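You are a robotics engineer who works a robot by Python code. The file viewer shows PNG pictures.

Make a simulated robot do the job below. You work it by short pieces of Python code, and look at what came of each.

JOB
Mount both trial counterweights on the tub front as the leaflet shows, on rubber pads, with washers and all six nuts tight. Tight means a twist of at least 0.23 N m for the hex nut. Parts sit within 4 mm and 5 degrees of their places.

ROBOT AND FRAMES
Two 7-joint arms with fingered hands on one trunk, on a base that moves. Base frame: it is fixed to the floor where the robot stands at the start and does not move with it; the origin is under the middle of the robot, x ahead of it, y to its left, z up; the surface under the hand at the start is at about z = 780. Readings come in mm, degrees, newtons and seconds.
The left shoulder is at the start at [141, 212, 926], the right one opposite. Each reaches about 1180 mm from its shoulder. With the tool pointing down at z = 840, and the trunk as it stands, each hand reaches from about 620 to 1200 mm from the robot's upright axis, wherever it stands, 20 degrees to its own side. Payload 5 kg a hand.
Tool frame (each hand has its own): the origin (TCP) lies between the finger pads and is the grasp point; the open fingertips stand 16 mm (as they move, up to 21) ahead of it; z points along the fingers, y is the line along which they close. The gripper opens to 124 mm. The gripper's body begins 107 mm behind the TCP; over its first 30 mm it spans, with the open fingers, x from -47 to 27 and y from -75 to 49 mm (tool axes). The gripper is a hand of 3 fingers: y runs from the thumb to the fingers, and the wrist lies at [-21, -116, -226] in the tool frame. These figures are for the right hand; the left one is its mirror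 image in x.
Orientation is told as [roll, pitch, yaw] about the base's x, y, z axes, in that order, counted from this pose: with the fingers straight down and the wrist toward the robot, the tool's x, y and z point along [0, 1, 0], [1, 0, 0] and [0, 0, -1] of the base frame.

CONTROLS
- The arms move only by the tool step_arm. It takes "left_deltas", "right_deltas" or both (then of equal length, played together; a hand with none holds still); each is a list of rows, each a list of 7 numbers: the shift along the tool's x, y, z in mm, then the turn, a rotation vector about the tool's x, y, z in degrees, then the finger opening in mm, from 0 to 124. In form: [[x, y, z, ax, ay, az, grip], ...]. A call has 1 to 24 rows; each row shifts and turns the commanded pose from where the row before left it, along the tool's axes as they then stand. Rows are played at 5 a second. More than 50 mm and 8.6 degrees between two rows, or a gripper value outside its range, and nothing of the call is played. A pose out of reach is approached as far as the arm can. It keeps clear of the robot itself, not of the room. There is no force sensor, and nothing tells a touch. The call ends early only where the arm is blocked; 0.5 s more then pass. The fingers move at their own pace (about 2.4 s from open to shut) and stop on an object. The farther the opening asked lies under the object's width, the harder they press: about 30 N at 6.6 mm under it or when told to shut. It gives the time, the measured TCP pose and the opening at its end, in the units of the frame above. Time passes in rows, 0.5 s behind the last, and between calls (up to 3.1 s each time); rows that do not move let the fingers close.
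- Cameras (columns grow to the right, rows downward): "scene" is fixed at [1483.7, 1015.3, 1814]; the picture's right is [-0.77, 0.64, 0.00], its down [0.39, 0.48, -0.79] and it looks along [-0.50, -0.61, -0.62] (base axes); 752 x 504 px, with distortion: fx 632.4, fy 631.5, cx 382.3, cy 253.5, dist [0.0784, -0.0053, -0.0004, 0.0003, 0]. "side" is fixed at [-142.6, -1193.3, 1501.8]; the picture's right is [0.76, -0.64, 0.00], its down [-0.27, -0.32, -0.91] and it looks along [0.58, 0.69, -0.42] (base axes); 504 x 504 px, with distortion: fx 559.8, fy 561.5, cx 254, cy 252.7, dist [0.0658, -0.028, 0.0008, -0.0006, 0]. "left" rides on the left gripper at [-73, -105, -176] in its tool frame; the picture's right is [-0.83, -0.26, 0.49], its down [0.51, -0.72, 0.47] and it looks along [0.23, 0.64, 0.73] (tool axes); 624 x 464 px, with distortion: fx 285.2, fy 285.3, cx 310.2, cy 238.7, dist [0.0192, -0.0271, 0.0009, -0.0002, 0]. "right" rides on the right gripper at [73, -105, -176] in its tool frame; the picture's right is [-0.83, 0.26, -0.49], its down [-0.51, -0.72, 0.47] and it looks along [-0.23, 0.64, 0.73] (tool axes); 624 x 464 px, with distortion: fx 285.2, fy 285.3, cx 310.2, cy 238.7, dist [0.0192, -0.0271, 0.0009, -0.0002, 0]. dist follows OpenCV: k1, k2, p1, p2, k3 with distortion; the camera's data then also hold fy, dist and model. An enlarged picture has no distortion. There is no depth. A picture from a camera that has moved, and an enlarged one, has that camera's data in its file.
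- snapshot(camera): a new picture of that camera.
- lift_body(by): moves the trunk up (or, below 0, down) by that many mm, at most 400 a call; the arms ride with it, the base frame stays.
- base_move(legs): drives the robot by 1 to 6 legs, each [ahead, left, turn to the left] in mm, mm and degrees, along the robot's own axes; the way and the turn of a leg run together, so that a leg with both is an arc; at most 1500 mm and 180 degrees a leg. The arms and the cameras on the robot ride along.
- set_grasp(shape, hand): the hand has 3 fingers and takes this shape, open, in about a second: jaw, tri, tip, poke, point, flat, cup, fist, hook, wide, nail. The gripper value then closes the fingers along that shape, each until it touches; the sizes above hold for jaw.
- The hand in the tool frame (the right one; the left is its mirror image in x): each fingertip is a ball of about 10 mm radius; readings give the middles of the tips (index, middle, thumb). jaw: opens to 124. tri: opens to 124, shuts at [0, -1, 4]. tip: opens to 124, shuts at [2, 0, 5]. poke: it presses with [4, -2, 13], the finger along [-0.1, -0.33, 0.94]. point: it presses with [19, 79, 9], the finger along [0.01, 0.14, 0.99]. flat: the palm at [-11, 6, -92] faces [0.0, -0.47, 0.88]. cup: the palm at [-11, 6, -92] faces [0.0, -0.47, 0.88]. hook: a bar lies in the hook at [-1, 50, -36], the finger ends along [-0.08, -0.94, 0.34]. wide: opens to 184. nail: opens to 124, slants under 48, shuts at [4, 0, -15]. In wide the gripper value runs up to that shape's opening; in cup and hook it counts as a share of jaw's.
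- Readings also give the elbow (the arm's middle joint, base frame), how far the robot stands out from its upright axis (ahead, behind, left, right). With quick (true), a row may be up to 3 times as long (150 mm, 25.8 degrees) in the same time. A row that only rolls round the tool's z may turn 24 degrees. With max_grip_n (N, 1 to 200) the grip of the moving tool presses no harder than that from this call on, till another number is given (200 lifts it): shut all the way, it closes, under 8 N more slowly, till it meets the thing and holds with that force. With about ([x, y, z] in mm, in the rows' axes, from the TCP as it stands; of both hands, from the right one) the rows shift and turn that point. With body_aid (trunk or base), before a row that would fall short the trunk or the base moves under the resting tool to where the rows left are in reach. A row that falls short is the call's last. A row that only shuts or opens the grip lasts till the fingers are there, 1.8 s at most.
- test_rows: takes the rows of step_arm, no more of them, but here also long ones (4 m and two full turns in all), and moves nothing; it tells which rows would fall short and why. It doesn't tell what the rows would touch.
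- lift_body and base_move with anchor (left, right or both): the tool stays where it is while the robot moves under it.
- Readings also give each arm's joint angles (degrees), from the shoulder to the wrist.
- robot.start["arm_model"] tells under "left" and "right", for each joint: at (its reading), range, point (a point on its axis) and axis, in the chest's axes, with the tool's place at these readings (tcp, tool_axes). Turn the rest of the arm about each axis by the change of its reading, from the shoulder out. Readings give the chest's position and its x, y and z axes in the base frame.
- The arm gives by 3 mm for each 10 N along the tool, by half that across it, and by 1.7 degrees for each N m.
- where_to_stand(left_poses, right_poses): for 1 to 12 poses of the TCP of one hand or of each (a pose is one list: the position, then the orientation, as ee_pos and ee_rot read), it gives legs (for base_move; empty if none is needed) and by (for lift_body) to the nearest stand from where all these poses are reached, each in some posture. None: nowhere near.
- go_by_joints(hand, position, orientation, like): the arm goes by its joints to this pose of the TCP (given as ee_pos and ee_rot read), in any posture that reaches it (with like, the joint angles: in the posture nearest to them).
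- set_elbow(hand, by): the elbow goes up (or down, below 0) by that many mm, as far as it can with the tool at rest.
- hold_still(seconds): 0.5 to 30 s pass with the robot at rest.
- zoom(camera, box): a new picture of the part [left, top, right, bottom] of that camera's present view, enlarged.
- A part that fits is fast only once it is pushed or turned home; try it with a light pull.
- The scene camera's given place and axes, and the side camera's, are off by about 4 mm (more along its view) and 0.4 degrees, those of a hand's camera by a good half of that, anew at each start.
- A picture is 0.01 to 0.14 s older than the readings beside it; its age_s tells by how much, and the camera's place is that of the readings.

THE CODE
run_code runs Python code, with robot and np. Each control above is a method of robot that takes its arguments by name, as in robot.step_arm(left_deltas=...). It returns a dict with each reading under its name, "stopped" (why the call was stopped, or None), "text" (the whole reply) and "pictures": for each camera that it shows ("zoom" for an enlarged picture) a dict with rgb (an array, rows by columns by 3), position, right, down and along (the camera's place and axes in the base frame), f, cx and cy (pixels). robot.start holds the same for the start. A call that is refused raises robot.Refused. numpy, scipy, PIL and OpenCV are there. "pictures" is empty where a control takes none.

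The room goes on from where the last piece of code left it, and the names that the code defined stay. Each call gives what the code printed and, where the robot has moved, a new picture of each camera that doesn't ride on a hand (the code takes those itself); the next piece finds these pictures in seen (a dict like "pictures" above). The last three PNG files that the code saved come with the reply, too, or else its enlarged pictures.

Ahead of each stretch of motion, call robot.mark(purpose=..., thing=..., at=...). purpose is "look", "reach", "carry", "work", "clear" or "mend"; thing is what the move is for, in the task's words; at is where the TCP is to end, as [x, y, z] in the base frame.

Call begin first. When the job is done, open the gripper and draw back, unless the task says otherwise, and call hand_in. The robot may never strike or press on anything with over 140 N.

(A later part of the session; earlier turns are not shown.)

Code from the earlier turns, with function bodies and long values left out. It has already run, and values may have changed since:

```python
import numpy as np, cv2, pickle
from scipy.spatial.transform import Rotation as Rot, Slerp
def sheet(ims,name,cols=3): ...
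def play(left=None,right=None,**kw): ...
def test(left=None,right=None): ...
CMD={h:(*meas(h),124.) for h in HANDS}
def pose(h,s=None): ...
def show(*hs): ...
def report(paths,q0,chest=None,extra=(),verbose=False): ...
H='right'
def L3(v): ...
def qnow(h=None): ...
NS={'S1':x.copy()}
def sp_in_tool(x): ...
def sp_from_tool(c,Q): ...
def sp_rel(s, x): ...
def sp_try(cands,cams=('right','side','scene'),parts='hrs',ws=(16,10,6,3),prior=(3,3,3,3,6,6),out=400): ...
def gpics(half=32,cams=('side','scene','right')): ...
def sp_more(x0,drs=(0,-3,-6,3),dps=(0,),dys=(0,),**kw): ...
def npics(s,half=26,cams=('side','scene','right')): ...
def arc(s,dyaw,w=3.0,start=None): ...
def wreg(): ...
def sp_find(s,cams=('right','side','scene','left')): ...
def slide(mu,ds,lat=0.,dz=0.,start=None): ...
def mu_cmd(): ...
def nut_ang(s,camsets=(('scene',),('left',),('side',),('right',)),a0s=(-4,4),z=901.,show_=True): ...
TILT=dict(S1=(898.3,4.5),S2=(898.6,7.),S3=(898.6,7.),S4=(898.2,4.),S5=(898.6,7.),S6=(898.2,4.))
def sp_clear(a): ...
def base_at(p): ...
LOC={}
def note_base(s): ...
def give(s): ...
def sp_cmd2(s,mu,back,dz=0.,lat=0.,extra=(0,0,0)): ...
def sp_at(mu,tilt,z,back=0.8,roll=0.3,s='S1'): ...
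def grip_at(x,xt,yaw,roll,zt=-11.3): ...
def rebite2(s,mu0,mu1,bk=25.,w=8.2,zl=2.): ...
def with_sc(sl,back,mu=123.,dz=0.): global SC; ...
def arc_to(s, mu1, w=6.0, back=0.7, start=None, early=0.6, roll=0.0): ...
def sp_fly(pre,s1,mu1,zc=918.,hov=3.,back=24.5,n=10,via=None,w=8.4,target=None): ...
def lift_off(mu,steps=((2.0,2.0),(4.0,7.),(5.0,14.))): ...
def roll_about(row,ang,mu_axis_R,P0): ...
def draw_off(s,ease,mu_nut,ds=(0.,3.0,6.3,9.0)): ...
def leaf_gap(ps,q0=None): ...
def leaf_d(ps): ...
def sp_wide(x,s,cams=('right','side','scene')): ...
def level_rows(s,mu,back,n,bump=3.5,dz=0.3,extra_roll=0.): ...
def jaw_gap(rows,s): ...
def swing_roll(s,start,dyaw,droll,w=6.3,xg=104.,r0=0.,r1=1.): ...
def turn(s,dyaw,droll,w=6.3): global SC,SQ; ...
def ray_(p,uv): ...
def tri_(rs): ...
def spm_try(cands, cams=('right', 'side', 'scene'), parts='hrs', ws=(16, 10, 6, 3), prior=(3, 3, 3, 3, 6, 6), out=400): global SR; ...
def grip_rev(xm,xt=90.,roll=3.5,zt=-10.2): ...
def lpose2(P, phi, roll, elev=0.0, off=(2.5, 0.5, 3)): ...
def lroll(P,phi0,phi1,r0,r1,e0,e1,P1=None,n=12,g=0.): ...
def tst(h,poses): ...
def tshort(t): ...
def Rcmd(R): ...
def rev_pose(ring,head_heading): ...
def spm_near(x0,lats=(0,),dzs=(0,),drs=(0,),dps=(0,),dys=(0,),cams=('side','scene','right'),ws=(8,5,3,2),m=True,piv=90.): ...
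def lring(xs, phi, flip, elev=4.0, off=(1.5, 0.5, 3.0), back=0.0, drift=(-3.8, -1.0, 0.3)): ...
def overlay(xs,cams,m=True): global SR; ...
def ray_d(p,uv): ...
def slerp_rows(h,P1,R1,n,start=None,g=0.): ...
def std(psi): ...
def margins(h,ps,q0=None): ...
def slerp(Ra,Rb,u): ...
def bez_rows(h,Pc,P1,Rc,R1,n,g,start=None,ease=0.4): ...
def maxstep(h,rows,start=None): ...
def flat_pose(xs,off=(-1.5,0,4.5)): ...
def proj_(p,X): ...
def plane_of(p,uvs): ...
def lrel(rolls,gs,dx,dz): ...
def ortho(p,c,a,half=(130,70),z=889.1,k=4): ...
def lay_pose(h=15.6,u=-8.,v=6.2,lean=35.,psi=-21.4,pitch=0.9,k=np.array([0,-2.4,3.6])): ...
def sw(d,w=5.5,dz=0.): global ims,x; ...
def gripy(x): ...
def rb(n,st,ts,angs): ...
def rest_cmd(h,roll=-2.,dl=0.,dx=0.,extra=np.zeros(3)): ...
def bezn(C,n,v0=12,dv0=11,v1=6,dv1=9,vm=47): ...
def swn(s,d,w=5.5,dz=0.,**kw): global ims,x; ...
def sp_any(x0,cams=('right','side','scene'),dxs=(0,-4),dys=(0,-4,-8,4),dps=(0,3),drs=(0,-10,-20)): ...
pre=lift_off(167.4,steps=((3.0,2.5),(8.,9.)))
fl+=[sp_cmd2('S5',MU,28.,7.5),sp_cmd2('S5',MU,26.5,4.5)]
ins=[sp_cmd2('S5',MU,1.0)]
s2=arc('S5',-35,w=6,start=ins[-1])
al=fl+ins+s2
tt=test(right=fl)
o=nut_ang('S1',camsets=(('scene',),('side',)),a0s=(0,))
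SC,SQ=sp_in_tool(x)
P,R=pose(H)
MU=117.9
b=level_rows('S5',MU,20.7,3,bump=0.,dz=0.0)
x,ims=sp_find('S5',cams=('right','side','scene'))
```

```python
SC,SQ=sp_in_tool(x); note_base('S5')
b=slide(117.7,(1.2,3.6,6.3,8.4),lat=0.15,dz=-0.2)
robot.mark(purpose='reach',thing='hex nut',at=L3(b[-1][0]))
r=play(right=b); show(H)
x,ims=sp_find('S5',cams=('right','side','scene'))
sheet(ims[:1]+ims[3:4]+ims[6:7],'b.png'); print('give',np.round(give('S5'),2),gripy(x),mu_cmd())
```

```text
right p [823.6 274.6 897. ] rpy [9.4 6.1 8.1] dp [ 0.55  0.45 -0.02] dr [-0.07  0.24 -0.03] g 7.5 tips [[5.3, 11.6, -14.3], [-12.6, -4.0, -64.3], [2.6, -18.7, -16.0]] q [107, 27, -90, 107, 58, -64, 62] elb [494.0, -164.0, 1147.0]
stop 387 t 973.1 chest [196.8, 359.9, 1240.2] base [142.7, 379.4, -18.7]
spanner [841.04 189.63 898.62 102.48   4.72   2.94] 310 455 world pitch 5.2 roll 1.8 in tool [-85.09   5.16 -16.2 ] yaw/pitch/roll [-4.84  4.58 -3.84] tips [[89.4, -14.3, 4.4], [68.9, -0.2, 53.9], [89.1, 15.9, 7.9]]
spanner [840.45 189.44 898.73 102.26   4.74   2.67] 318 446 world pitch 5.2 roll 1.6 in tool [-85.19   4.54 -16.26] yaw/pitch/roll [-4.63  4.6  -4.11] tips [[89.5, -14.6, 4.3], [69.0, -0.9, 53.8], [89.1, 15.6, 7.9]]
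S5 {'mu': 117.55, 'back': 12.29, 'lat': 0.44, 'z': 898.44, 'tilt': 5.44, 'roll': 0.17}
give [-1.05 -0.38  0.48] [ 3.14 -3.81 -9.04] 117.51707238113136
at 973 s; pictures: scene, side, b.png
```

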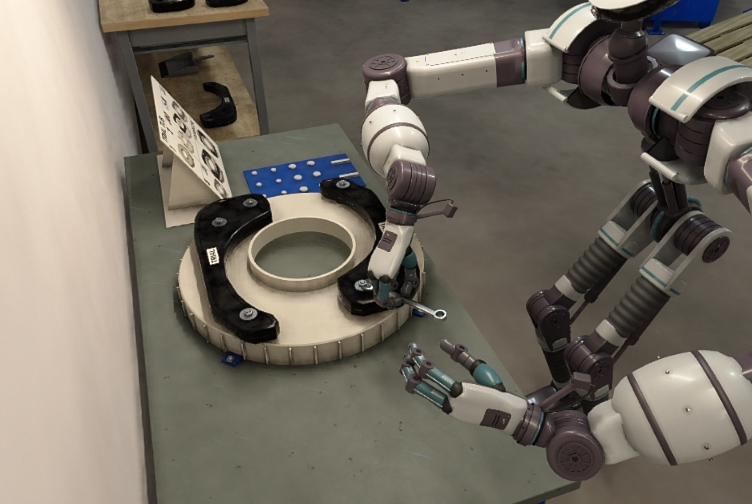

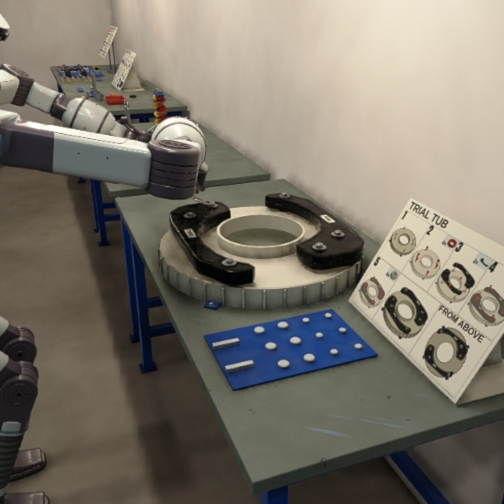

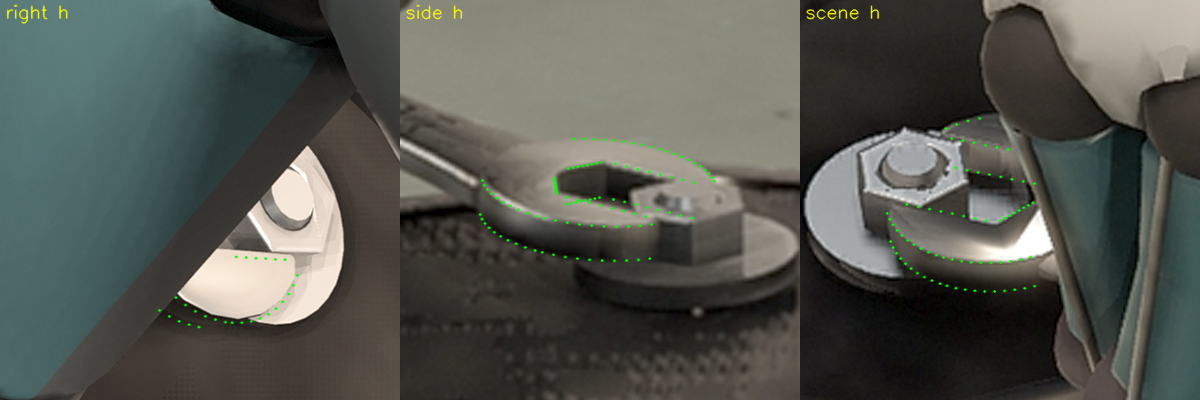

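```python
note_base('S5'); note_base('S5'); print(np.round(give('S5'),2))
b=slide(117.7,(2.5,6.0,9.2,11.1),lat=0.,dz=0.1)
b+=arc('S5',-13,w=4.5,start=b[-1])
print(tshort(test(right=b)))
robot.mark(purpose='work',thing='hex nut',at=L3(b[-1][0]))
r=play(right=b,max_grip_n=13); show(H)
x,ims=sp_find('S5',cams=('right','side','scene')); rl=sp_rel('S5',x)
print('give',np.round(give('S5'),2),'mu cmd %.2f lag %.2f'%(mu_cmd(),(rl['mu']-mu_cmd()+180)%360-180),gripy(x))
sheet(ims[:1]+ims[3:4]+ims[6:7]+gpics(),'b.png')
```

```text
[-0.75 -0.27  0.34]
OK
right p [847.9 267.7 897.7] rpy [ 9.4  6.1 -4.9] dp [-0.67  1.22  0.57] dr [ 0.01  0.26 -0.  ] g 5.9 tips [[6.9, 10.3, -14.9], [-13.4, -3.2, -69.7], [2.1, -19.5, -16.8]] q [107, 25, -90, 105, 53, -69, 75] elb [506.0, -151.0, 1150.0]
stop 388 t 975.1 chest [197.4, 360.2, 1239.4] base [142.7, 379.4, -18.7]
spanner [846.93 180.79 898.11  90.48   5.44   1.36] 276 370 world pitch 5.5 roll 1.3 in tool [-85.35   6.39 -15.17] yaw/pitch/roll [-5.84  4.48 -4.27] tips [[91.1, -13.7, 6.0], [68.1, -1.8, 60.0], [89.2, 16.2, 9.7]]
spanner [846.58 180.78 898.14  90.27   5.42   0.41] 304 364 world pitch 5.4 roll 0.4 in tool [-85.39   6.04 -15.17] yaw/pitch/roll [-5.67  4.49 -5.22] tips [[91.2, -13.9, 5.7], [68.1, -2.9, 60.0], [89.2, 16.0, 10.0]]
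S5 {'mu': 105.62, 'back': 1.9, 'lat': 0.02, 'z': 897.86, 'tilt': 5.33, 'roll': -1.06}
give [0.45 0.62 0.97] mu cmd 104.52 lag 1.10 [ 2.78 -3.91 -8.1 ]
at 975 s; pictures: scene, side, b.png
```

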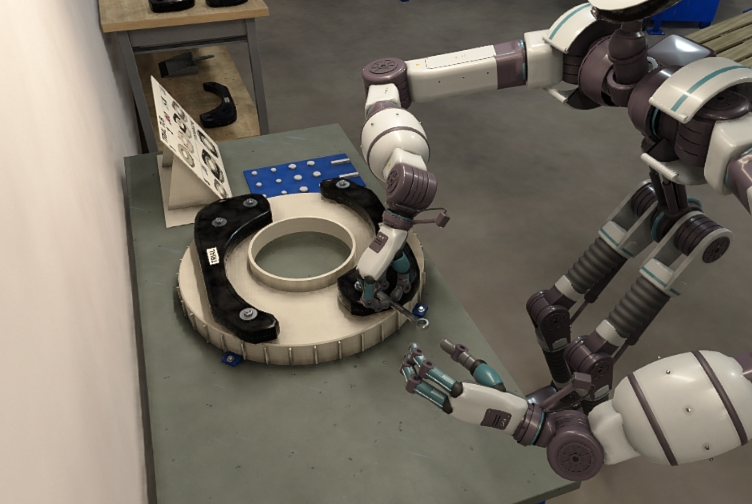

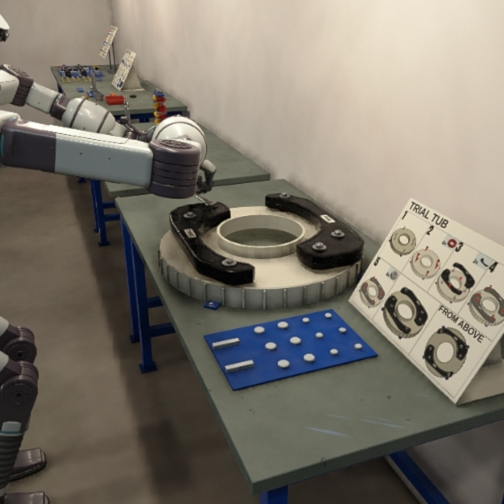

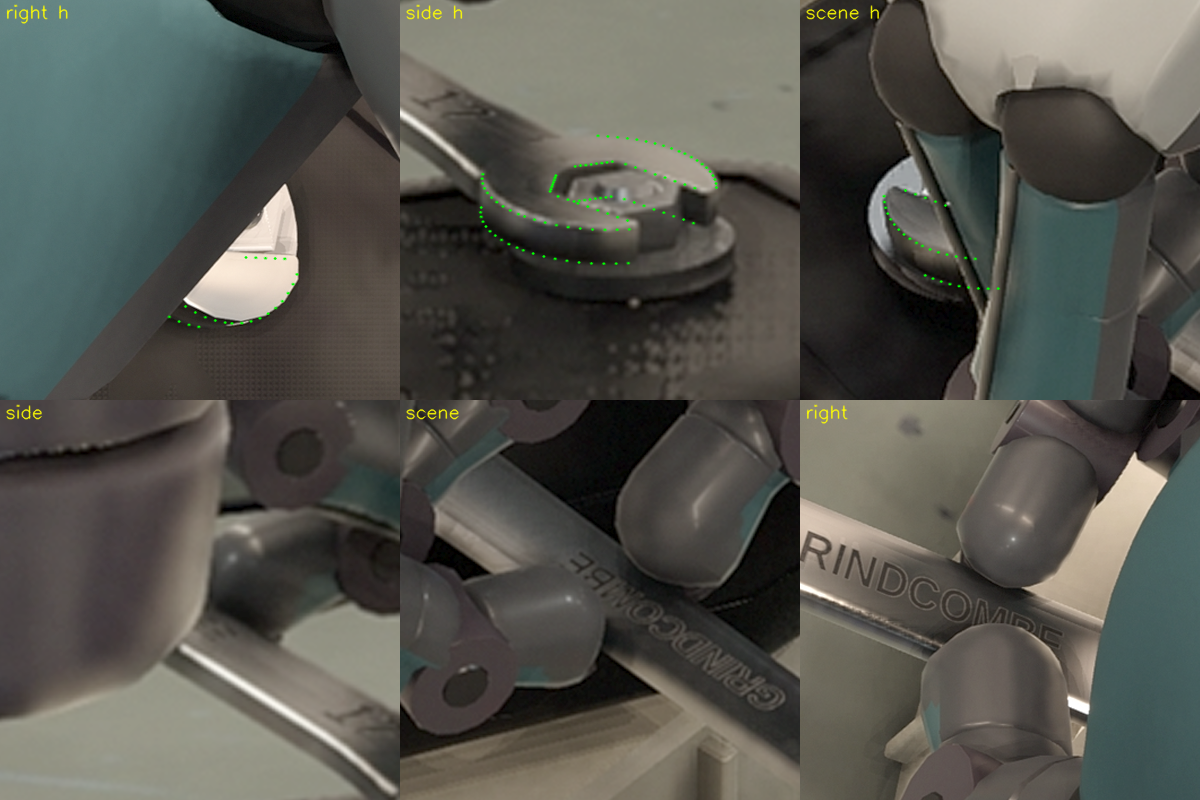

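```python
b=arc('S5',-11,w=4.0); print(tshort(test(right=b)))
robot.mark(purpose='work',thing='hex nut',at=L3(b[-1][0]))
r=play(right=b); show(H); m0=mu_cmd()
c=[sp_at(m0+dm,5.0,898.1,back=b_,roll=r_,s='S5') for dm in (0.5,2,3.5) for b_ in (0.7,2.2) for r_ in (-1.5,1.5)]
x,ims=sp_try(c,cams=('right','side','scene'),ws=(7,5,3,2),prior=(2,2,1,2,2,2)); rl=sp_rel('S5',x); print({k:float(v) for k,v in rl.items()})
print('give',np.round(give('S5'),2),'mu cmd %.2f lag %.2f'%(m0,(rl['mu']-m0+180)%360-180),gripy(x))
sheet(ims[:1]+ims[3:4]+ims[6:7]+gpics(),'b.png')
```

```text
OK
right p [864.6 266.2 897.5] rpy [  9.4   5.9 -15.8] dp [-1.21  1.55  0.33] dr [0.03 0.   0.07] g 5.8 tips [[6.0, 10.7, -13.1], [-12.2, -2.0, -71.4], [2.1, -19.5, -16.8]] q [107, 23, -89, 103, 50, -75, 85] elb [521.0, -137.0, 1144.0]
stop 389 t 976.4 chest [195.4, 360.7, 1239.7] base [142.7, 379.4, -18.7]
spanner [847.58 180.9  897.77  79.8    5.65   0.36] 273 338 world pitch 5.5 roll 1.4 in tool [-85.4    6.83 -15.17] yaw/pitch/roll [-6.06  4.48 -3.96] tips [[90.4, -13.8, 4.2], [69.1, -2.7, 61.8], [89.4, 16.4, 9.6]]
{'mu': 95.11, 'back': 1.87, 'lat': -0.09, 'z': 897.48, 'tilt': 5.66, 'roll': -0.14}
give [1.14 0.7  0.77] mu cmd 93.52 lag 1.59 [ 2.7  -3.73 -8.15]
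at 976 s; pictures: scene, side, b.png
```

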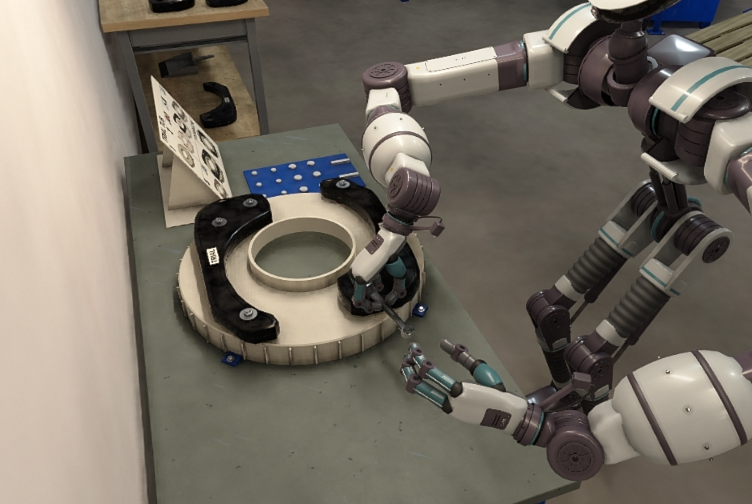

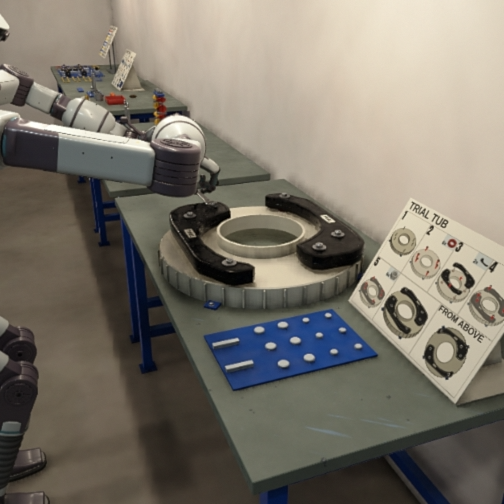

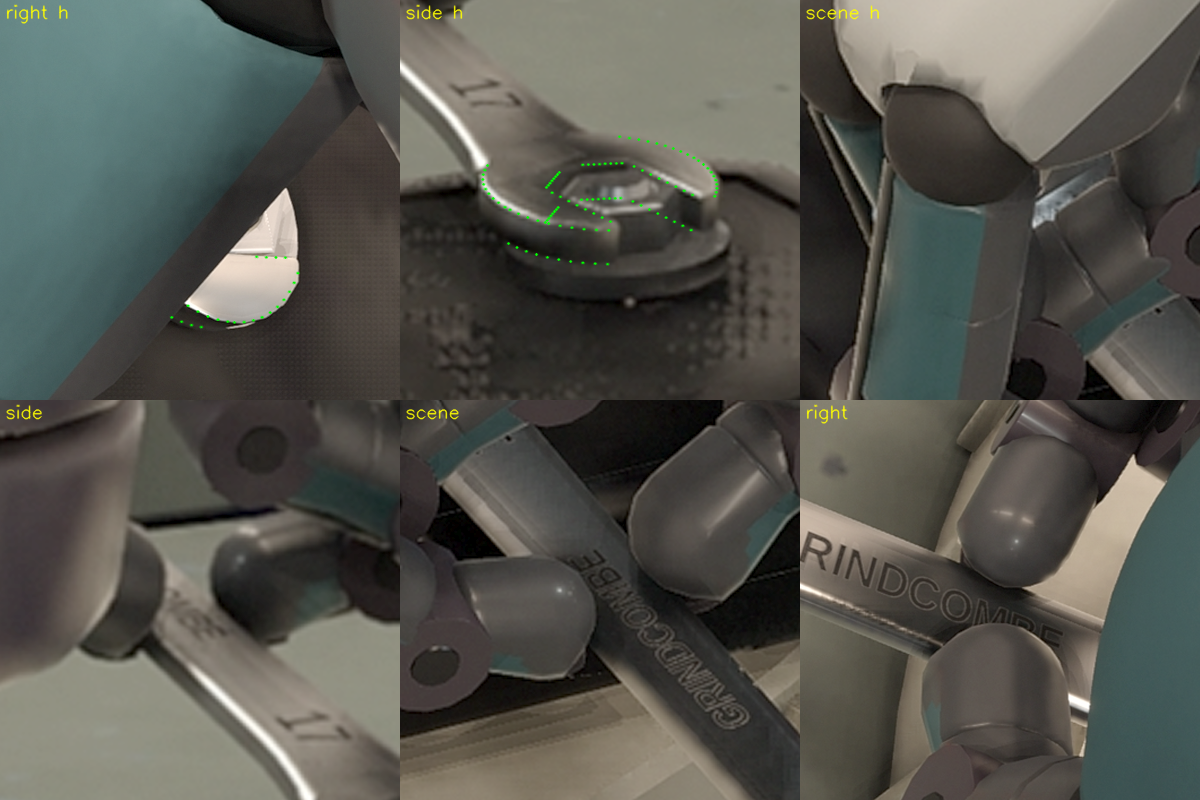

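```python
b=arc('S5',-7,w=3.5); print(tshort(test(right=b)))
robot.mark(purpose='work',thing='hex nut',at=L3(b[-1][0]))
r=play(right=b); show(H); m0=mu_cmd()
c=[sp_at(m0+dm,5.0,898.0,back=b_,roll=r_,s='S5') for dm in (1,2.2,3.5) for b_ in (1.0,2.5) for r_ in (-1.5,1.5)]
x,ims=sp_try(c,cams=('right','side','scene'),ws=(7,5,3,2),prior=(2,2,1,2,2,2)); rl=sp_rel('S5',x); print({k:float(v) for k,v in rl.items()})
print('give',np.round(give('S5'),2),'mu cmd %.2f lag %.2f'%(m0,(rl['mu']-m0+180)%360-180),gripy(x))
sheet(ims[:1]+ims[3:4]+ims[6:7]+gpics(),'b.png')
```

```text
OK
right p [875.2 262.6 897.9] rpy [  9.7   6.2 -22.7] dp [-1.25  0.81  0.7 ] dr [0.4  0.22 0.1 ] g 5.8 tips [[5.6, 10.8, -14.0], [-12.2, -2.0, -71.4], [2.1, -19.5, -16.8]] q [106, 22, -89, 102, 48, -79, 91] elb [522.0, -127.0, 1139.0]
stop 390 t 977.3 chest [195.3, 360.8, 1239.7] base [142.7, 379.4, -18.7]
spanner [847.97 180.27 897.88  72.89   5.83   0.57] 277 352 world pitch 5.4 roll 2.3 in tool [-85.14   6.72 -15.28] yaw/pitch/roll [-6.08  4.85 -3.42] tips [[89.6, -14.0, 5.6], [68.4, -2.2, 62.1], [89.1, 16.3, 9.9]]
{'mu': 88.15, 'back': 1.24, 'lat': 0.08, 'z': 897.58, 'tilt': 5.81, 'roll': 0.75}
give [ 1.04 -0.19  1.15] mu cmd 86.52 lag 1.63 [ 2.92 -3.87 -7.7 ]
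at 977 s; pictures: scene, side, b.png
```

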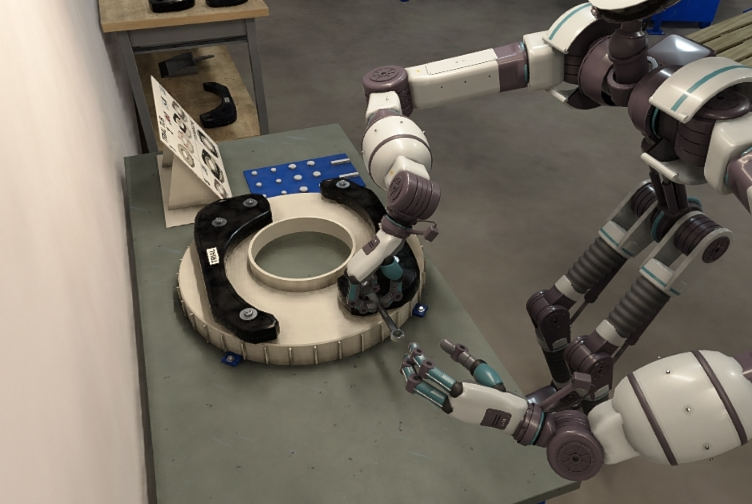

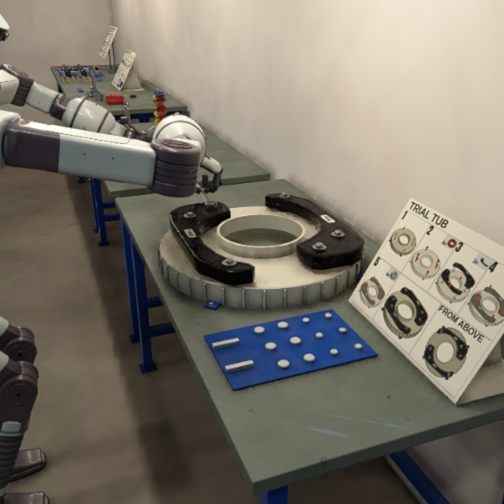

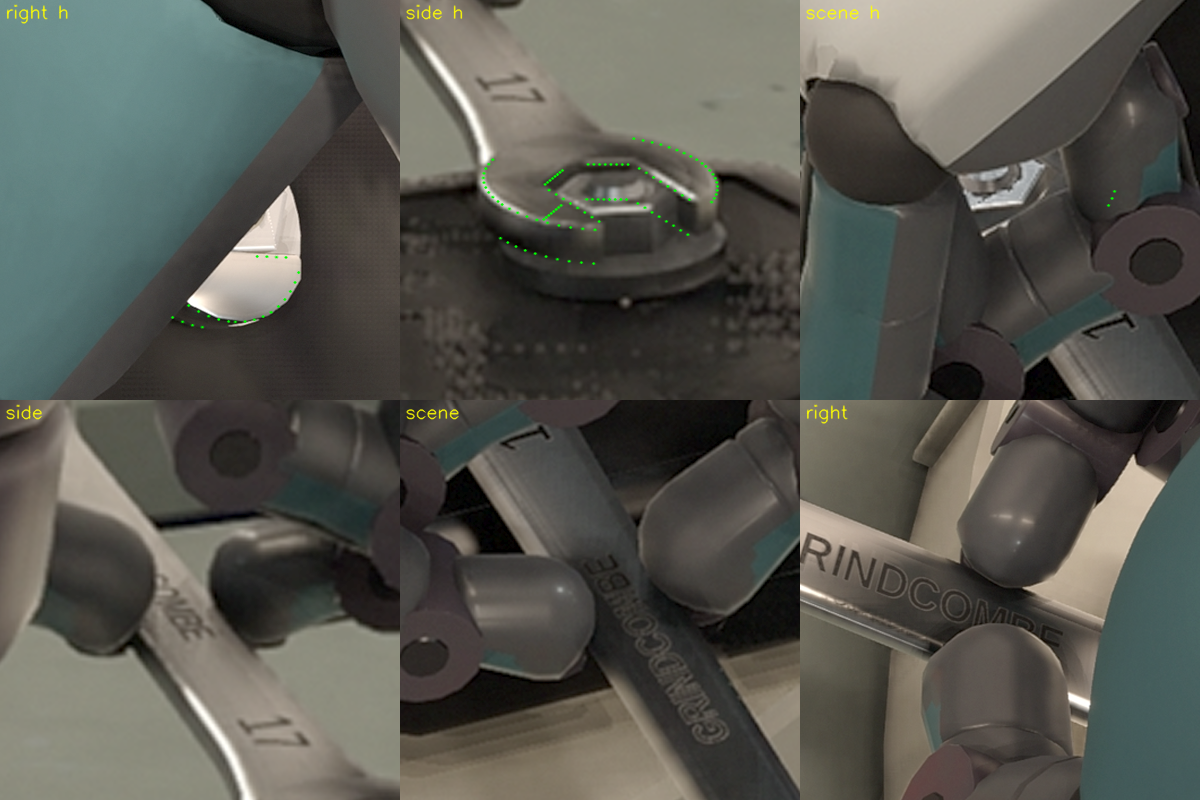

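```python
def sww(s,d,w=4.5):
    global x,ims
    b=arc(s,d,w=w); tt=test(right=b)
    if not tt.startswith('every'): print(tt[:300]); return
    robot.mark(purpose='work',thing='hex nut',at=L3(b[-1][0]))
    play(right=b); show(H); m0=mu_cmd()
    c=[sp_at(m0+dm,5.0,898.0,back=b_,roll=r_,s=s) for dm in (1,2.2,3.5) for b_ in (1.0,2.5) for r_ in (-1.5,1.5)]
    x,ims=sp_try(c,cams=('right','side','scene'),ws=(7,5,3,2),prior=(2,2,1,2,2,2)); rl=sp_rel(s,x); print({k:float(v) for k,v in rl.items()})
    print('give',np.round(give(s),2),'mu cmd %.2f lag %.2f'%(m0,(rl['mu']-m0+180)%360-180),gripy(x))
    sheet(ims[:1]+ims[3:4]+ims[6:7]+gpics(),'b.png')
sww('S5',-14)
```

```text
right p [894.5 253.6 896.6] rpy [  9.4   6.4 -36.8] dp [-1.83  1.22 -0.59] dr [0.33 0.48 0.09] g 5.8 tips [[5.7, 11.4, -13.2], [-12.2, -2.0, -71.4], [1.9, -17.8, -15.9]] q [106, 18, -88, 98, 47, -86, 102] elb [538.0, -103.0, 1136.0]
stop 391 t 978.6 chest [196.6, 359.8, 1240.2] base [142.7, 379.4, -18.7]
spanner [848.61 179.81 898.13  59.45   5.36  -0.51] 264 375 world pitch 4.9 roll 2.3 in tool [-85.02   7.19 -16.44] yaw/pitch/roll [-6.65  5.15 -3.62] tips [[89.6, -14.9, 4.0], [68.2, -2.6, 61.3], [88.9, 14.3, 8.2]]
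{'mu': 74.71, 'back': 0.86, 'lat': 0.34, 'z': 897.86, 'tilt': 5.3, 'roll': 0.91}
give [ 1.66 -0.44 -0.1 ] mu cmd 72.52 lag 2.19 [ 2.87 -4.27 -8.38]
at 979 s; pictures: scene, side, b.png
```

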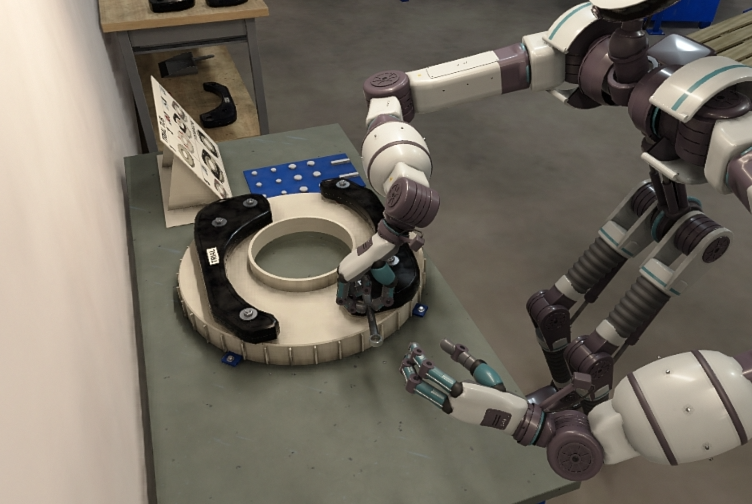

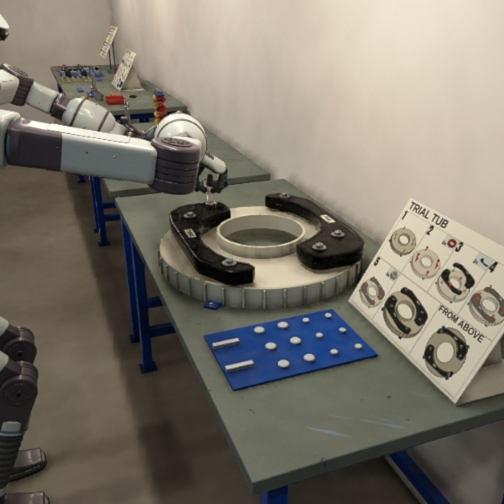

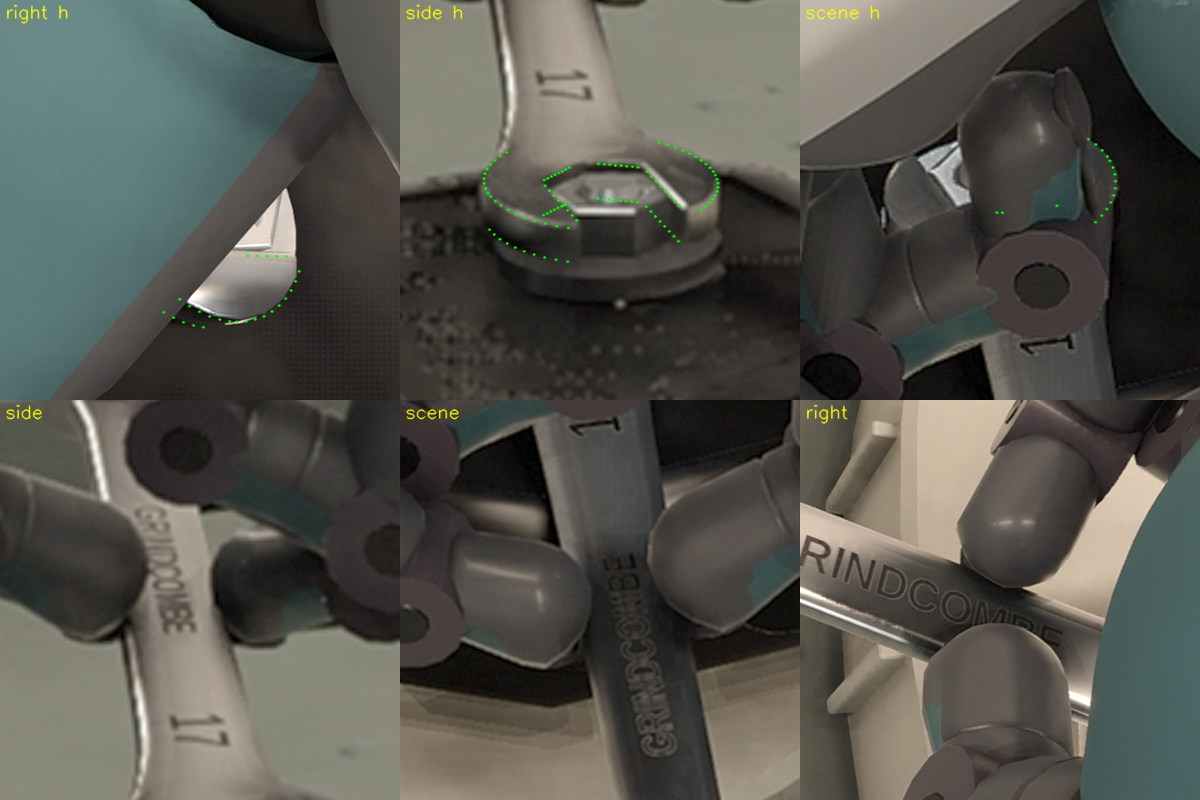

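```python
xl=x.copy(); Pl_=pose(H)[0].copy()
b=arc('S5',2.5,w=3.0)
robot.mark(purpose='work',thing='hex nut',at=L3(b[-1][0])); play(right=b); show(H); m0=mu_cmd()
c=[sp_at(m0+dm,5.0,898.0,back=b_,roll=r_,s='S5') for dm in (0,1,2) for b_ in (1.0,2.) for r_ in (-1.5,1.5)]
x,ims=sp_try(c,cams=('right','side','scene'),ws=(7,5,3,2),prior=(2,2,1,2,2,2)); rl=sp_rel('S5',x); print({k:float(v) for k,v in rl.items()})
print('give',np.round(give('S5'),2),'mu cmd %.2f lag %.2f'%(m0,(rl['mu']-m0+180)%360-180),gripy(x))
sheet(ims[:1]+ims[3:4]+ims[6:7]+gpics(),'b.png')
```

```text
right p [893.5 254.7 897.4] rpy [  9.5   6.  -34.2] dp [0.5  0.32 0.23] dr [0.16 0.04 0.12] g 5.8 tips [[6.6, 12.7, -13.7], [-12.2, -2.0, -71.4], [1.9, -17.8, -15.9]] q [106, 19, -88, 98, 47, -85, 100] elb [534.0, -107.0, 1139.0]
stop 392 t 979.5 chest [197.0, 359.6, 1240.2] base [142.8, 379.4, -18.7]
spanner [849.2  180.14 897.97  60.43   5.63  -1.05] 292 388 world pitch 5.4 roll 1.9 in tool [-85.18   5.29 -15.4 ] yaw/pitch/roll [-5.12  4.56 -3.66] tips [[90.6, -15.9, 4.6], [68.7, -2.8, 61.6], [88.5, 14.8, 8.4]]
{'mu': 75.71, 'back': 1.33, 'lat': -0.23, 'z': 897.67, 'tilt': 5.71, 'roll': 0.37}
give [-0.8  -0.03  0.72] mu cmd 75.02 lag 0.69 [ 3.07 -3.82 -8.25]
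at 979 s; pictures: scene, side, b.png
```

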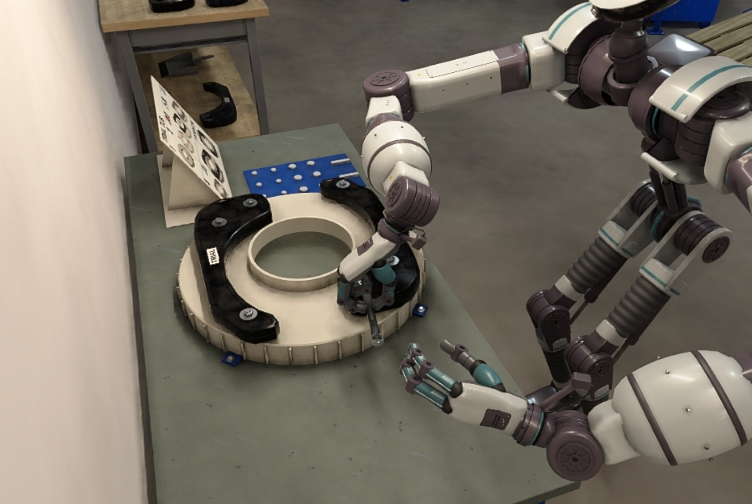

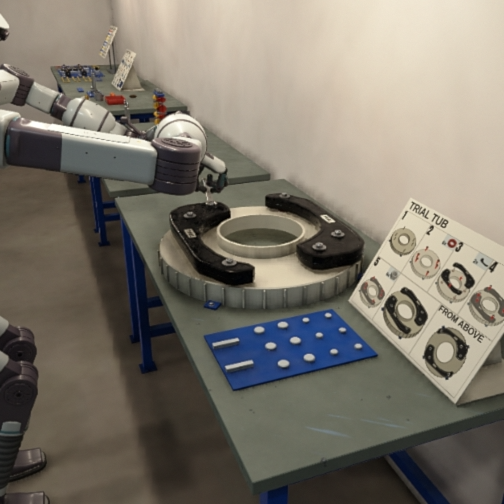

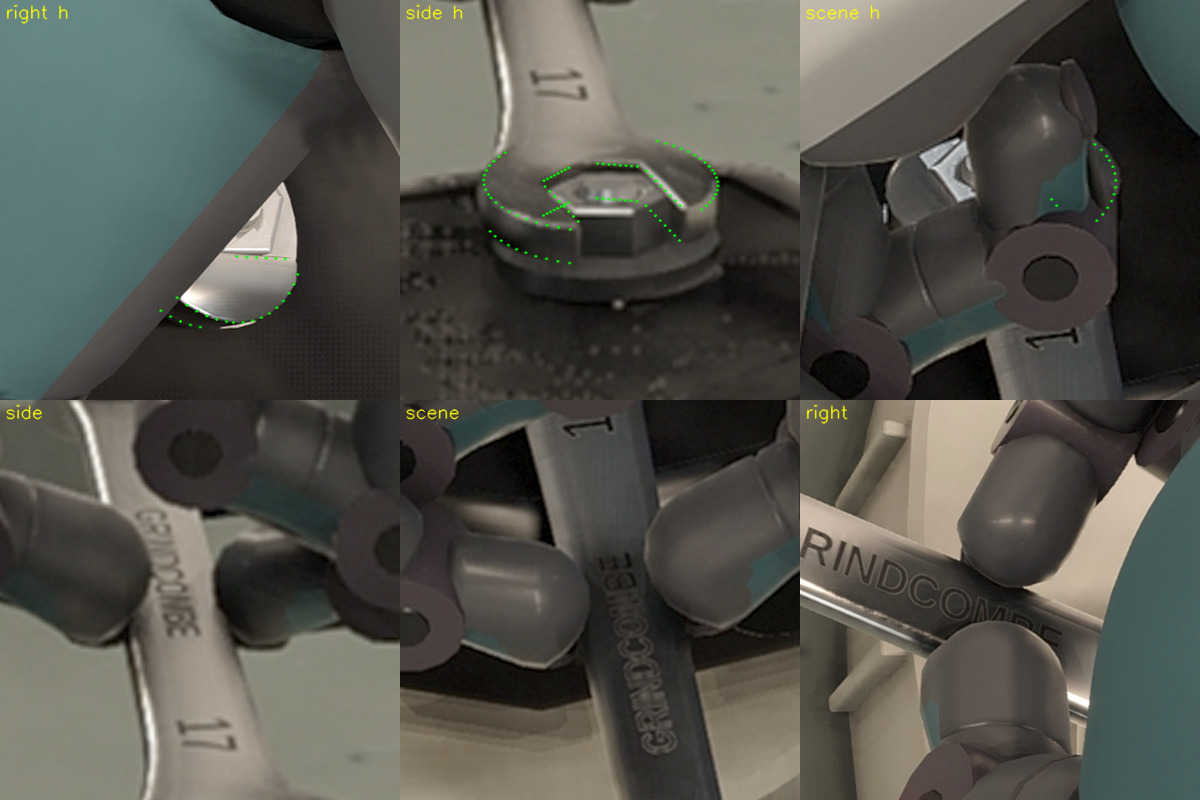

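```python
NS['S5'][3]=46.5
b=slide(76.3,(-3,-7.5,-12,-16.5,-21))
print(test(right=b)[:200])
print([np.round(r[0],1) for r in b])
robot.mark(purpose='clear',thing='hex nut',at=L3(b[-1][0]))
play(right=b,max_grip_n=12); show(H)
x,ims=sp_find('S5',cams=('right','side','scene'))
print(gripy(x))
o=nut_ang('S5',camsets=(('scene',),('side',),('right',)))
sheet(ims[:1]+ims[3:4]+ims[6:7]+o[:3],'b.png')
```

```text
every row is in reach
right fingertips at the last pose, as now bent (base frame): [[911.0, 271.0, 911.0], [887.0, 253.0, 965.0], [884.0, 284.0, 915.0]]
[array([893.7, 257.3, 897.2]), array([894.7, 261.7, 897.2]), array([895.8, 266.1, 897.2]), array([896.9, 270.4, 897.2]), array([897.9, 274.8, 897.2])]
right p [897.6 275.  897.8] rpy [  9.4   6.  -34.2] dp [-0.33  0.24  0.58] dr [0.1  0.07 0.13] g 5.7 tips [[6.5, 8.9, -16.0], [-12.2, -2.0, -71.4], [3.4, -19.2, -15.1]] q [106, 17, -88, 97, 47, -85, 101] elb [546.0, -93.0, 1139.0]
stop 393 t 981.0 chest [197.1, 359.7, 1239.8] base [142.8, 379.5, -18.7]
spanner [847.04 202.74 903.77  56.08  -6.43 -14.33] 182 302 world pitch 2.6 roll -15.5 in tool [-86.07  -1.74 -20.27] yaw/pitch/roll [ -0.96   6.89 -21.54] tips [[92.2, -13.8, 2.0], [67.2, -22.6, 55.2], [89.7, 12.8, 11.1]]
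spanner [846.76 202.9  903.9   55.87  -7.03 -14.95] 195 301 world pitch 2.5 roll -16.3 in tool [-86.08  -2.07 -20.36] yaw/pitch/roll [ -0.74   6.97 -22.4 ] tips [[92.3, -13.9, 1.8], [67.1, -23.5, 54.8], [89.7, 12.6, 11.3]]
S5 {'mu': 70.91, 'back': 22.03, 'lat': 9.88, 'z': 903.96, 'tilt': -1.81, 'roll': -16.41}
[ 2.19 -4.33 -9.1 ]
(('scene',), [849.51, 178.16, 900.97, 38.99, -0.0, 0.01], array([-104.93,   14.35,  -22.25]))
(('scene',), [849.75, 178.25, 900.98, 49.21, -0.0, -0.0], array([-104.72,   14.49,  -22.23]))
(('side',), [847.34, 176.07, 900.96, 47.49, 0.04, -4.72], array([-107.84,   13.73,  -22.65]))
(('side',), [847.62, 175.89, 900.49, 47.53, 0.01, -0.04], array([-107.91,   14.12,  -22.23]))
(('right',), [847.79, 176.33, 900.97, 47.27, 2.11, 1.25], array([-107.38,   13.96,  -22.61]))
(('right',), [847.82, 176.34, 900.96, 47.4, 2.09, 1.59], array([-107.36,   13.98,  -22.6 ]))
at 981 s; pictures: scene, side, b.png
```

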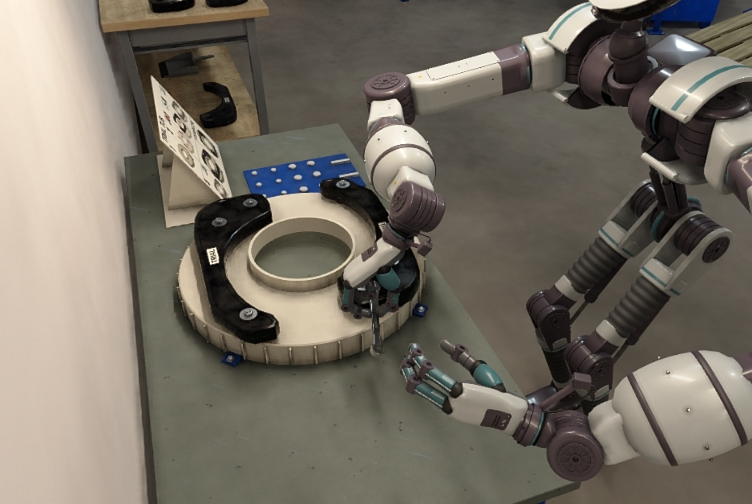

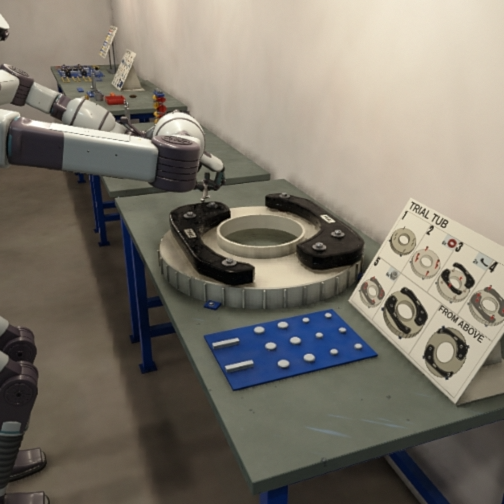

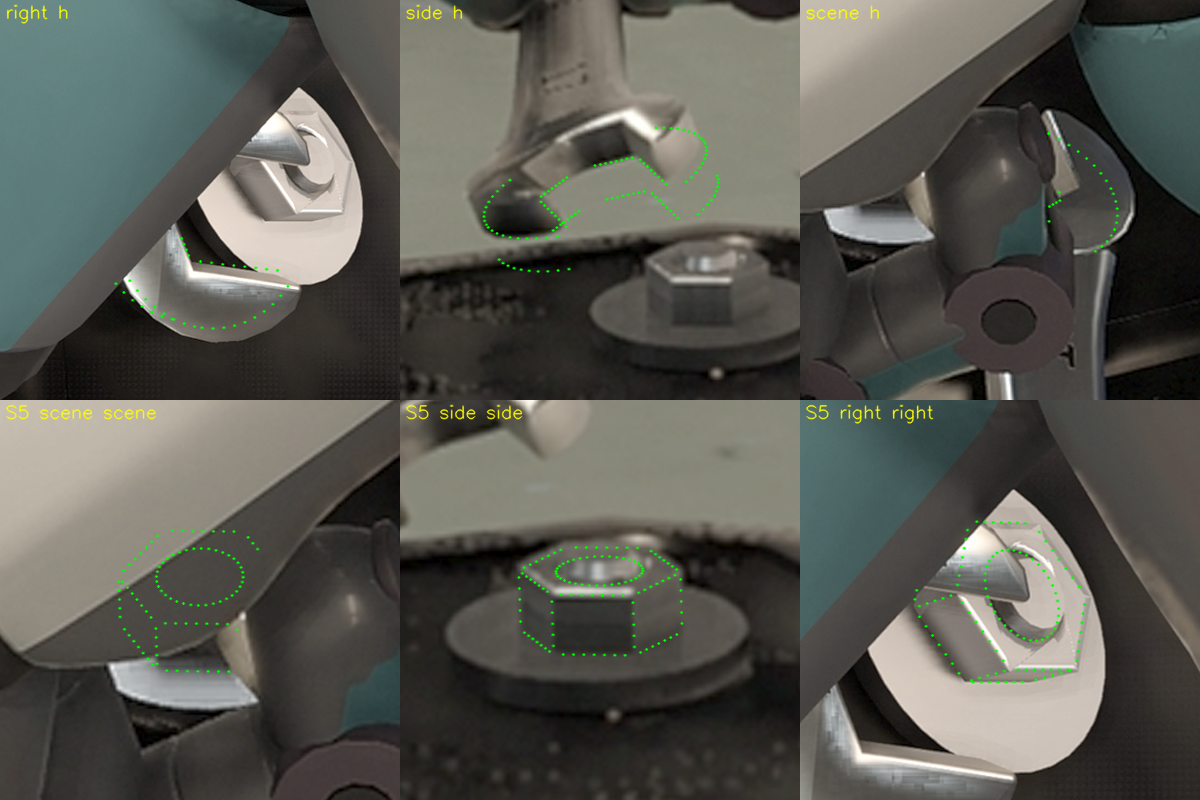

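```python
import time; t0=time.time()
x,ims=sp_any(x,dxs=(0,),dys=(0,-4),dps=(0,-4),drs=(0,-8))
SC,SQ=sp_in_tool(x); print(time.time()-t0)
ex=np.array([-0.7,0.7,-0.3])
p1,R1,_=rest_cmd(22.,extra=ex); p0,R0,_=CMD[H]
C=[p0,p0+[5,15,95],np.array([700,60,985.]),np.array([500,-300,985.]),p1+[0,0,150],p1]
w=Rot.from_matrix(R1@R0.T).as_rotvec(); print(p1,np.degrees(w))
ok=False
for n in (24,):
    B,up=bezn(C,n,v0=16,dv0=14,v1=8,dv1=13)
    ur=np.clip((up-0.04)/0.86,0,1); ur=0.5*ur+0.5*(0.5-0.5*np.cos(np.pi*ur))
    b=[(B[i],Rot.from_rotvec(w*ur[i]).as_matrix()@R0,0.) for i in range(n)]
    st=np.linalg.norm(np.diff(np.vstack([p0,B]),axis=0),axis=1).max()
    low=[]
    for p,R,_ in b:
        pts=[p+R@(SC+SQ@np.array([u,0,0.])) for u in (-15,90,200)]
        low+= [q[2] for q in pts if np.hypot(q[0]-860.5,q[1]+46)<325]
    print('step',st,'low',np.round(sorted(low)[:6]))
    tt=test(right=b); print(tt[:200]); ok=tt.startswith('every') and st<49.5 and sorted(low)[2]>912
if ok:
    robot.mark(purpose='carry',thing='spanner',at=L3(b[-1][0])); play(right=b,max_grip_n=12); show(H)
    x,ims=sp_more(sp_from_tool(SC,SQ),drs=(0,-8,8),dps=(0,),dys=(0,),ws=(12,8,5,3),cams=('right','side','scene'))
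sheet(ims[:9],'b.png'); print(time.time()-t0)
```

```text
spanner [846.21 203.34 904.57  55.47  -9.46 -17.45] 176 311 world pitch 2.1 roll -19.7 in tool [-85.93  -2.83 -20.94] yaw/pitch/roll [ -0.29   7.4  -25.88] tips [[92.2, -14.0, 1.0], [66.6, -26.9, 53.1], [89.4, 11.9, 12.1]]
spanner [845.26 204.75 906.4   54.98  -8.8  -14.21] 213 324 world pitch 0.9 roll -16.7 in tool [-85.03  -4.59 -22.46] yaw/pitch/roll [  0.54   8.44 -22.89] tips [[91.6, -14.4, 1.6], [64.9, -24.6, 53.8], [88.4, 12.1, 11.2]]
162.71263074874878
[ 478.32 -393.96  811.63] [ 6.04 13.49 15.6 ]
step 43.5431075954916 low [920. 941. 943. 958. 959. 964.]
every row is in reach
right fingertips at the last pose, as now bent (base frame): [[492.0, -394.0, 825.0], [490.0, -422.0, 877.0], [466.0, -387.0, 834.0]]
right p [ 471.1 -393.7  812.1] rpy [ 8.8 15.2  4.9] dp [-7.18  0.22  0.43] dr [  0.38   2.84 -11.86] g 6.0 tips [[6.4, 12.6, -12.3], [-12.2, -2.0, -71.4], [3.5, -16.0, -17.5]] q [89, 88, -81, 94, 94, -53, 8] elb [34.0, -311.0, 1211.0]
stop 394 t 986.3 chest [196.9, 359.3, 1240.0] base [142.7, 379.4, -18.7]
spanner [ 427.39 -469.27  820.99   59.52   -2.81   -5.43] 101 188 world pitch 0.3 roll -6.1 in tool [-85.26  -2.18 -20.58] yaw/pitch/roll [ -0.68   7.74 -29.6 ] tips [[91.8, -15.9, -4.2], [65.5, -30.4, 52.0], [88.5, 6.8, 14.0]]
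194.7252016067505
at 986 s; pictures: scene, side, b.png
```

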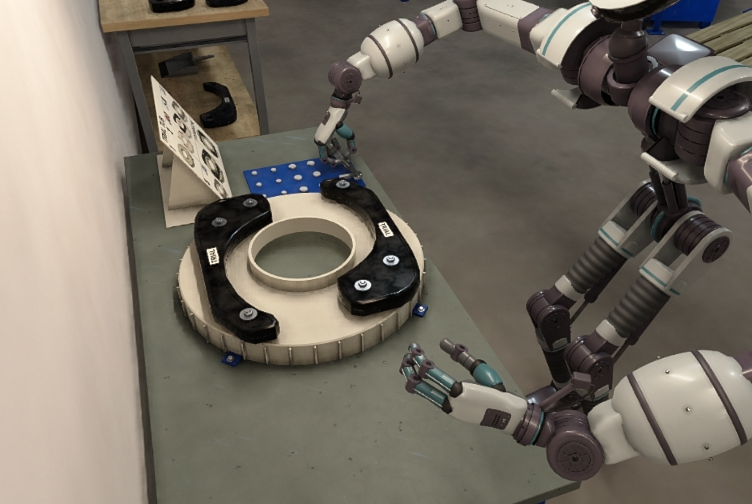

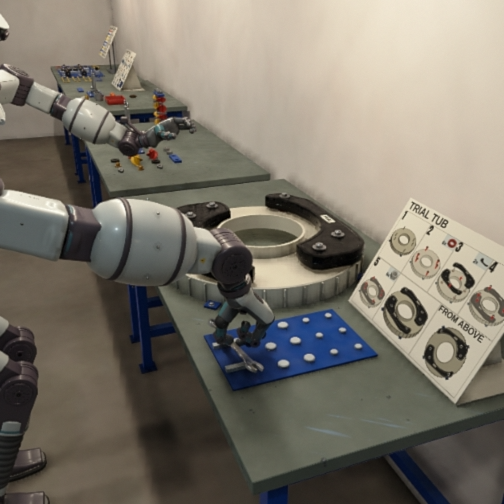

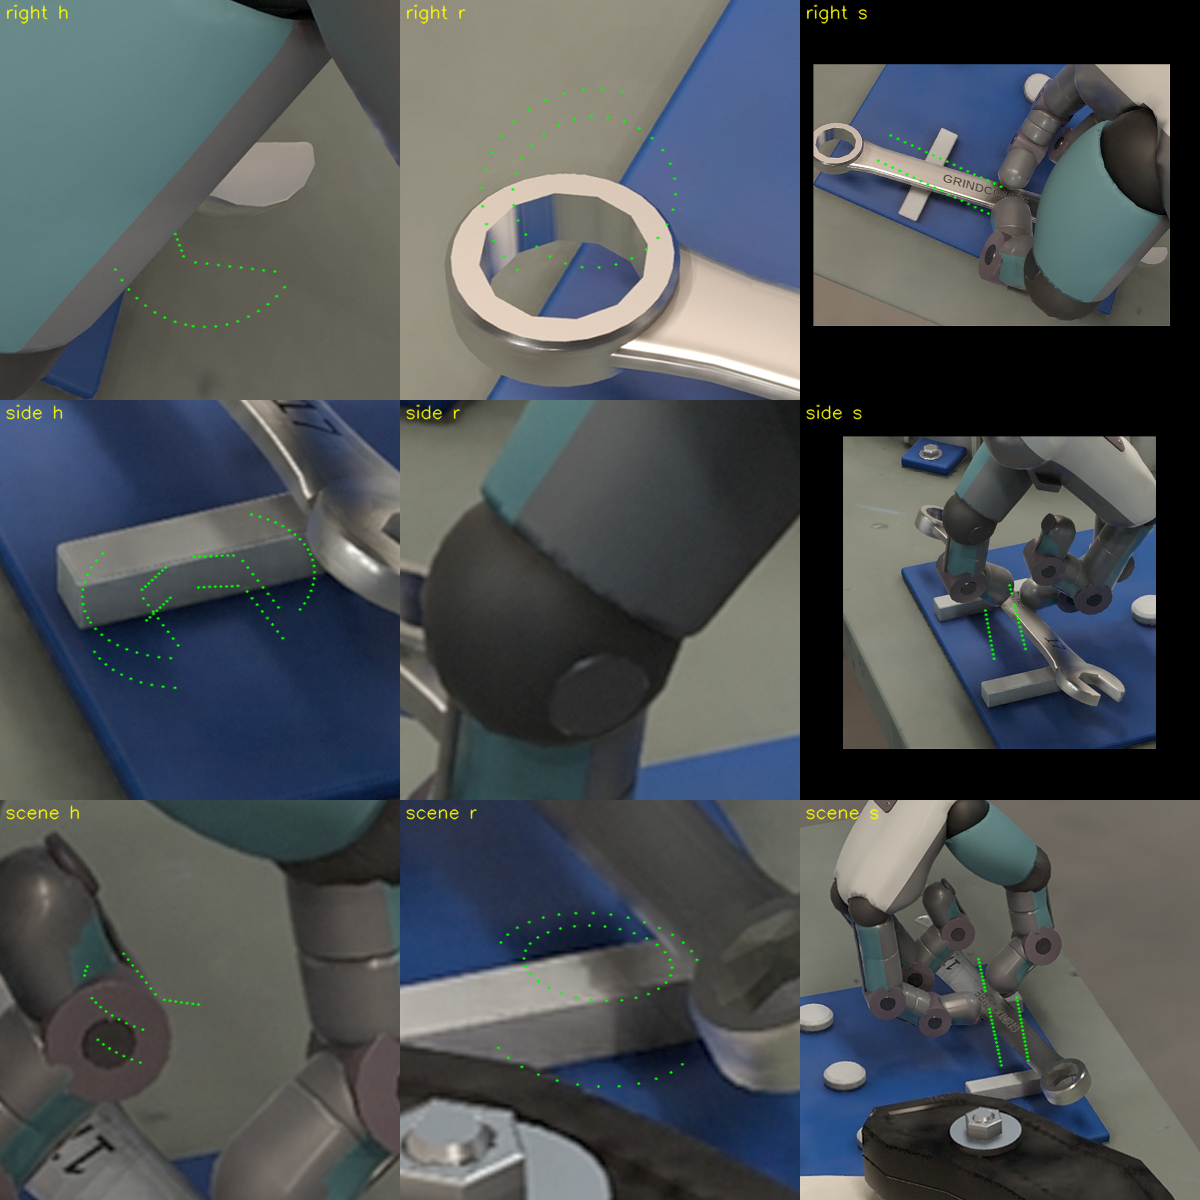

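```python
p,R,g=CMD[H]
b=[(p+np.array([-1.5*u,0,-21*u]),R,0.) for u in (0.3,0.6,0.85,1.0)]
robot.mark(purpose='carry',thing='spanner',at=L3(b[-1][0])); play(right=b,max_grip_n=12); show(H)
p,R,g=CMD[H]
b=[(p,R,16.),(p,R,26.),(p,R,32.),(p,R,32.)]+[(p+np.array([0,0,z]),R,32.) for z in (5,14,28,48)]+[(p+np.array([0,0,z]),R,gg) for z,gg in ((78,45.),(112,62.),(145,80.),(172,98.),(188,110.),(194,110.))]
robot.mark(purpose='clear',thing='spanner',at=L3(b[-1][0])); play(right=b); show(H)
robot.zoom(camera='side',box=[170,170,390,390])
```

```text
right p [ 470.2 -393.   793.4] rpy [ 8.9 15.1  4.9] dp [-6.58  0.94  2.74] dr [  0.41   2.73 -11.84] g 6.7 tips [[6.4, 12.6, -12.3], [-12.2, -2.0, -71.4], [2.3, -15.8, -16.5]] q [87, 88, -82, 94, 94, -51, 7] elb [38.0, -315.0, 1211.0]
stop 395 t 987.4 chest [196.6, 359.9, 1240.0] base [142.7, 379.4, -18.7]
right p [ 470.  -393.8  985.2] rpy [ 8.8 15.1  4.9] dp [-6.8   0.16  0.6 ] dr [  0.37   2.72 -11.81] g 93.3 tips [[0.0, 55.1, 5.5], [-13.0, -3.8, -57.0], [2.9, -54.1, 4.3]] q [94, 93, -67, 99, 96, -72, 10] elb [6.0, -306.0, 1238.0]
stop 396 t 991.7 chest [196.9, 359.4, 1239.9] base [142.7, 379.4, -18.7]
at 992 s; pictures: scene, side, 7298_zoom.png
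```

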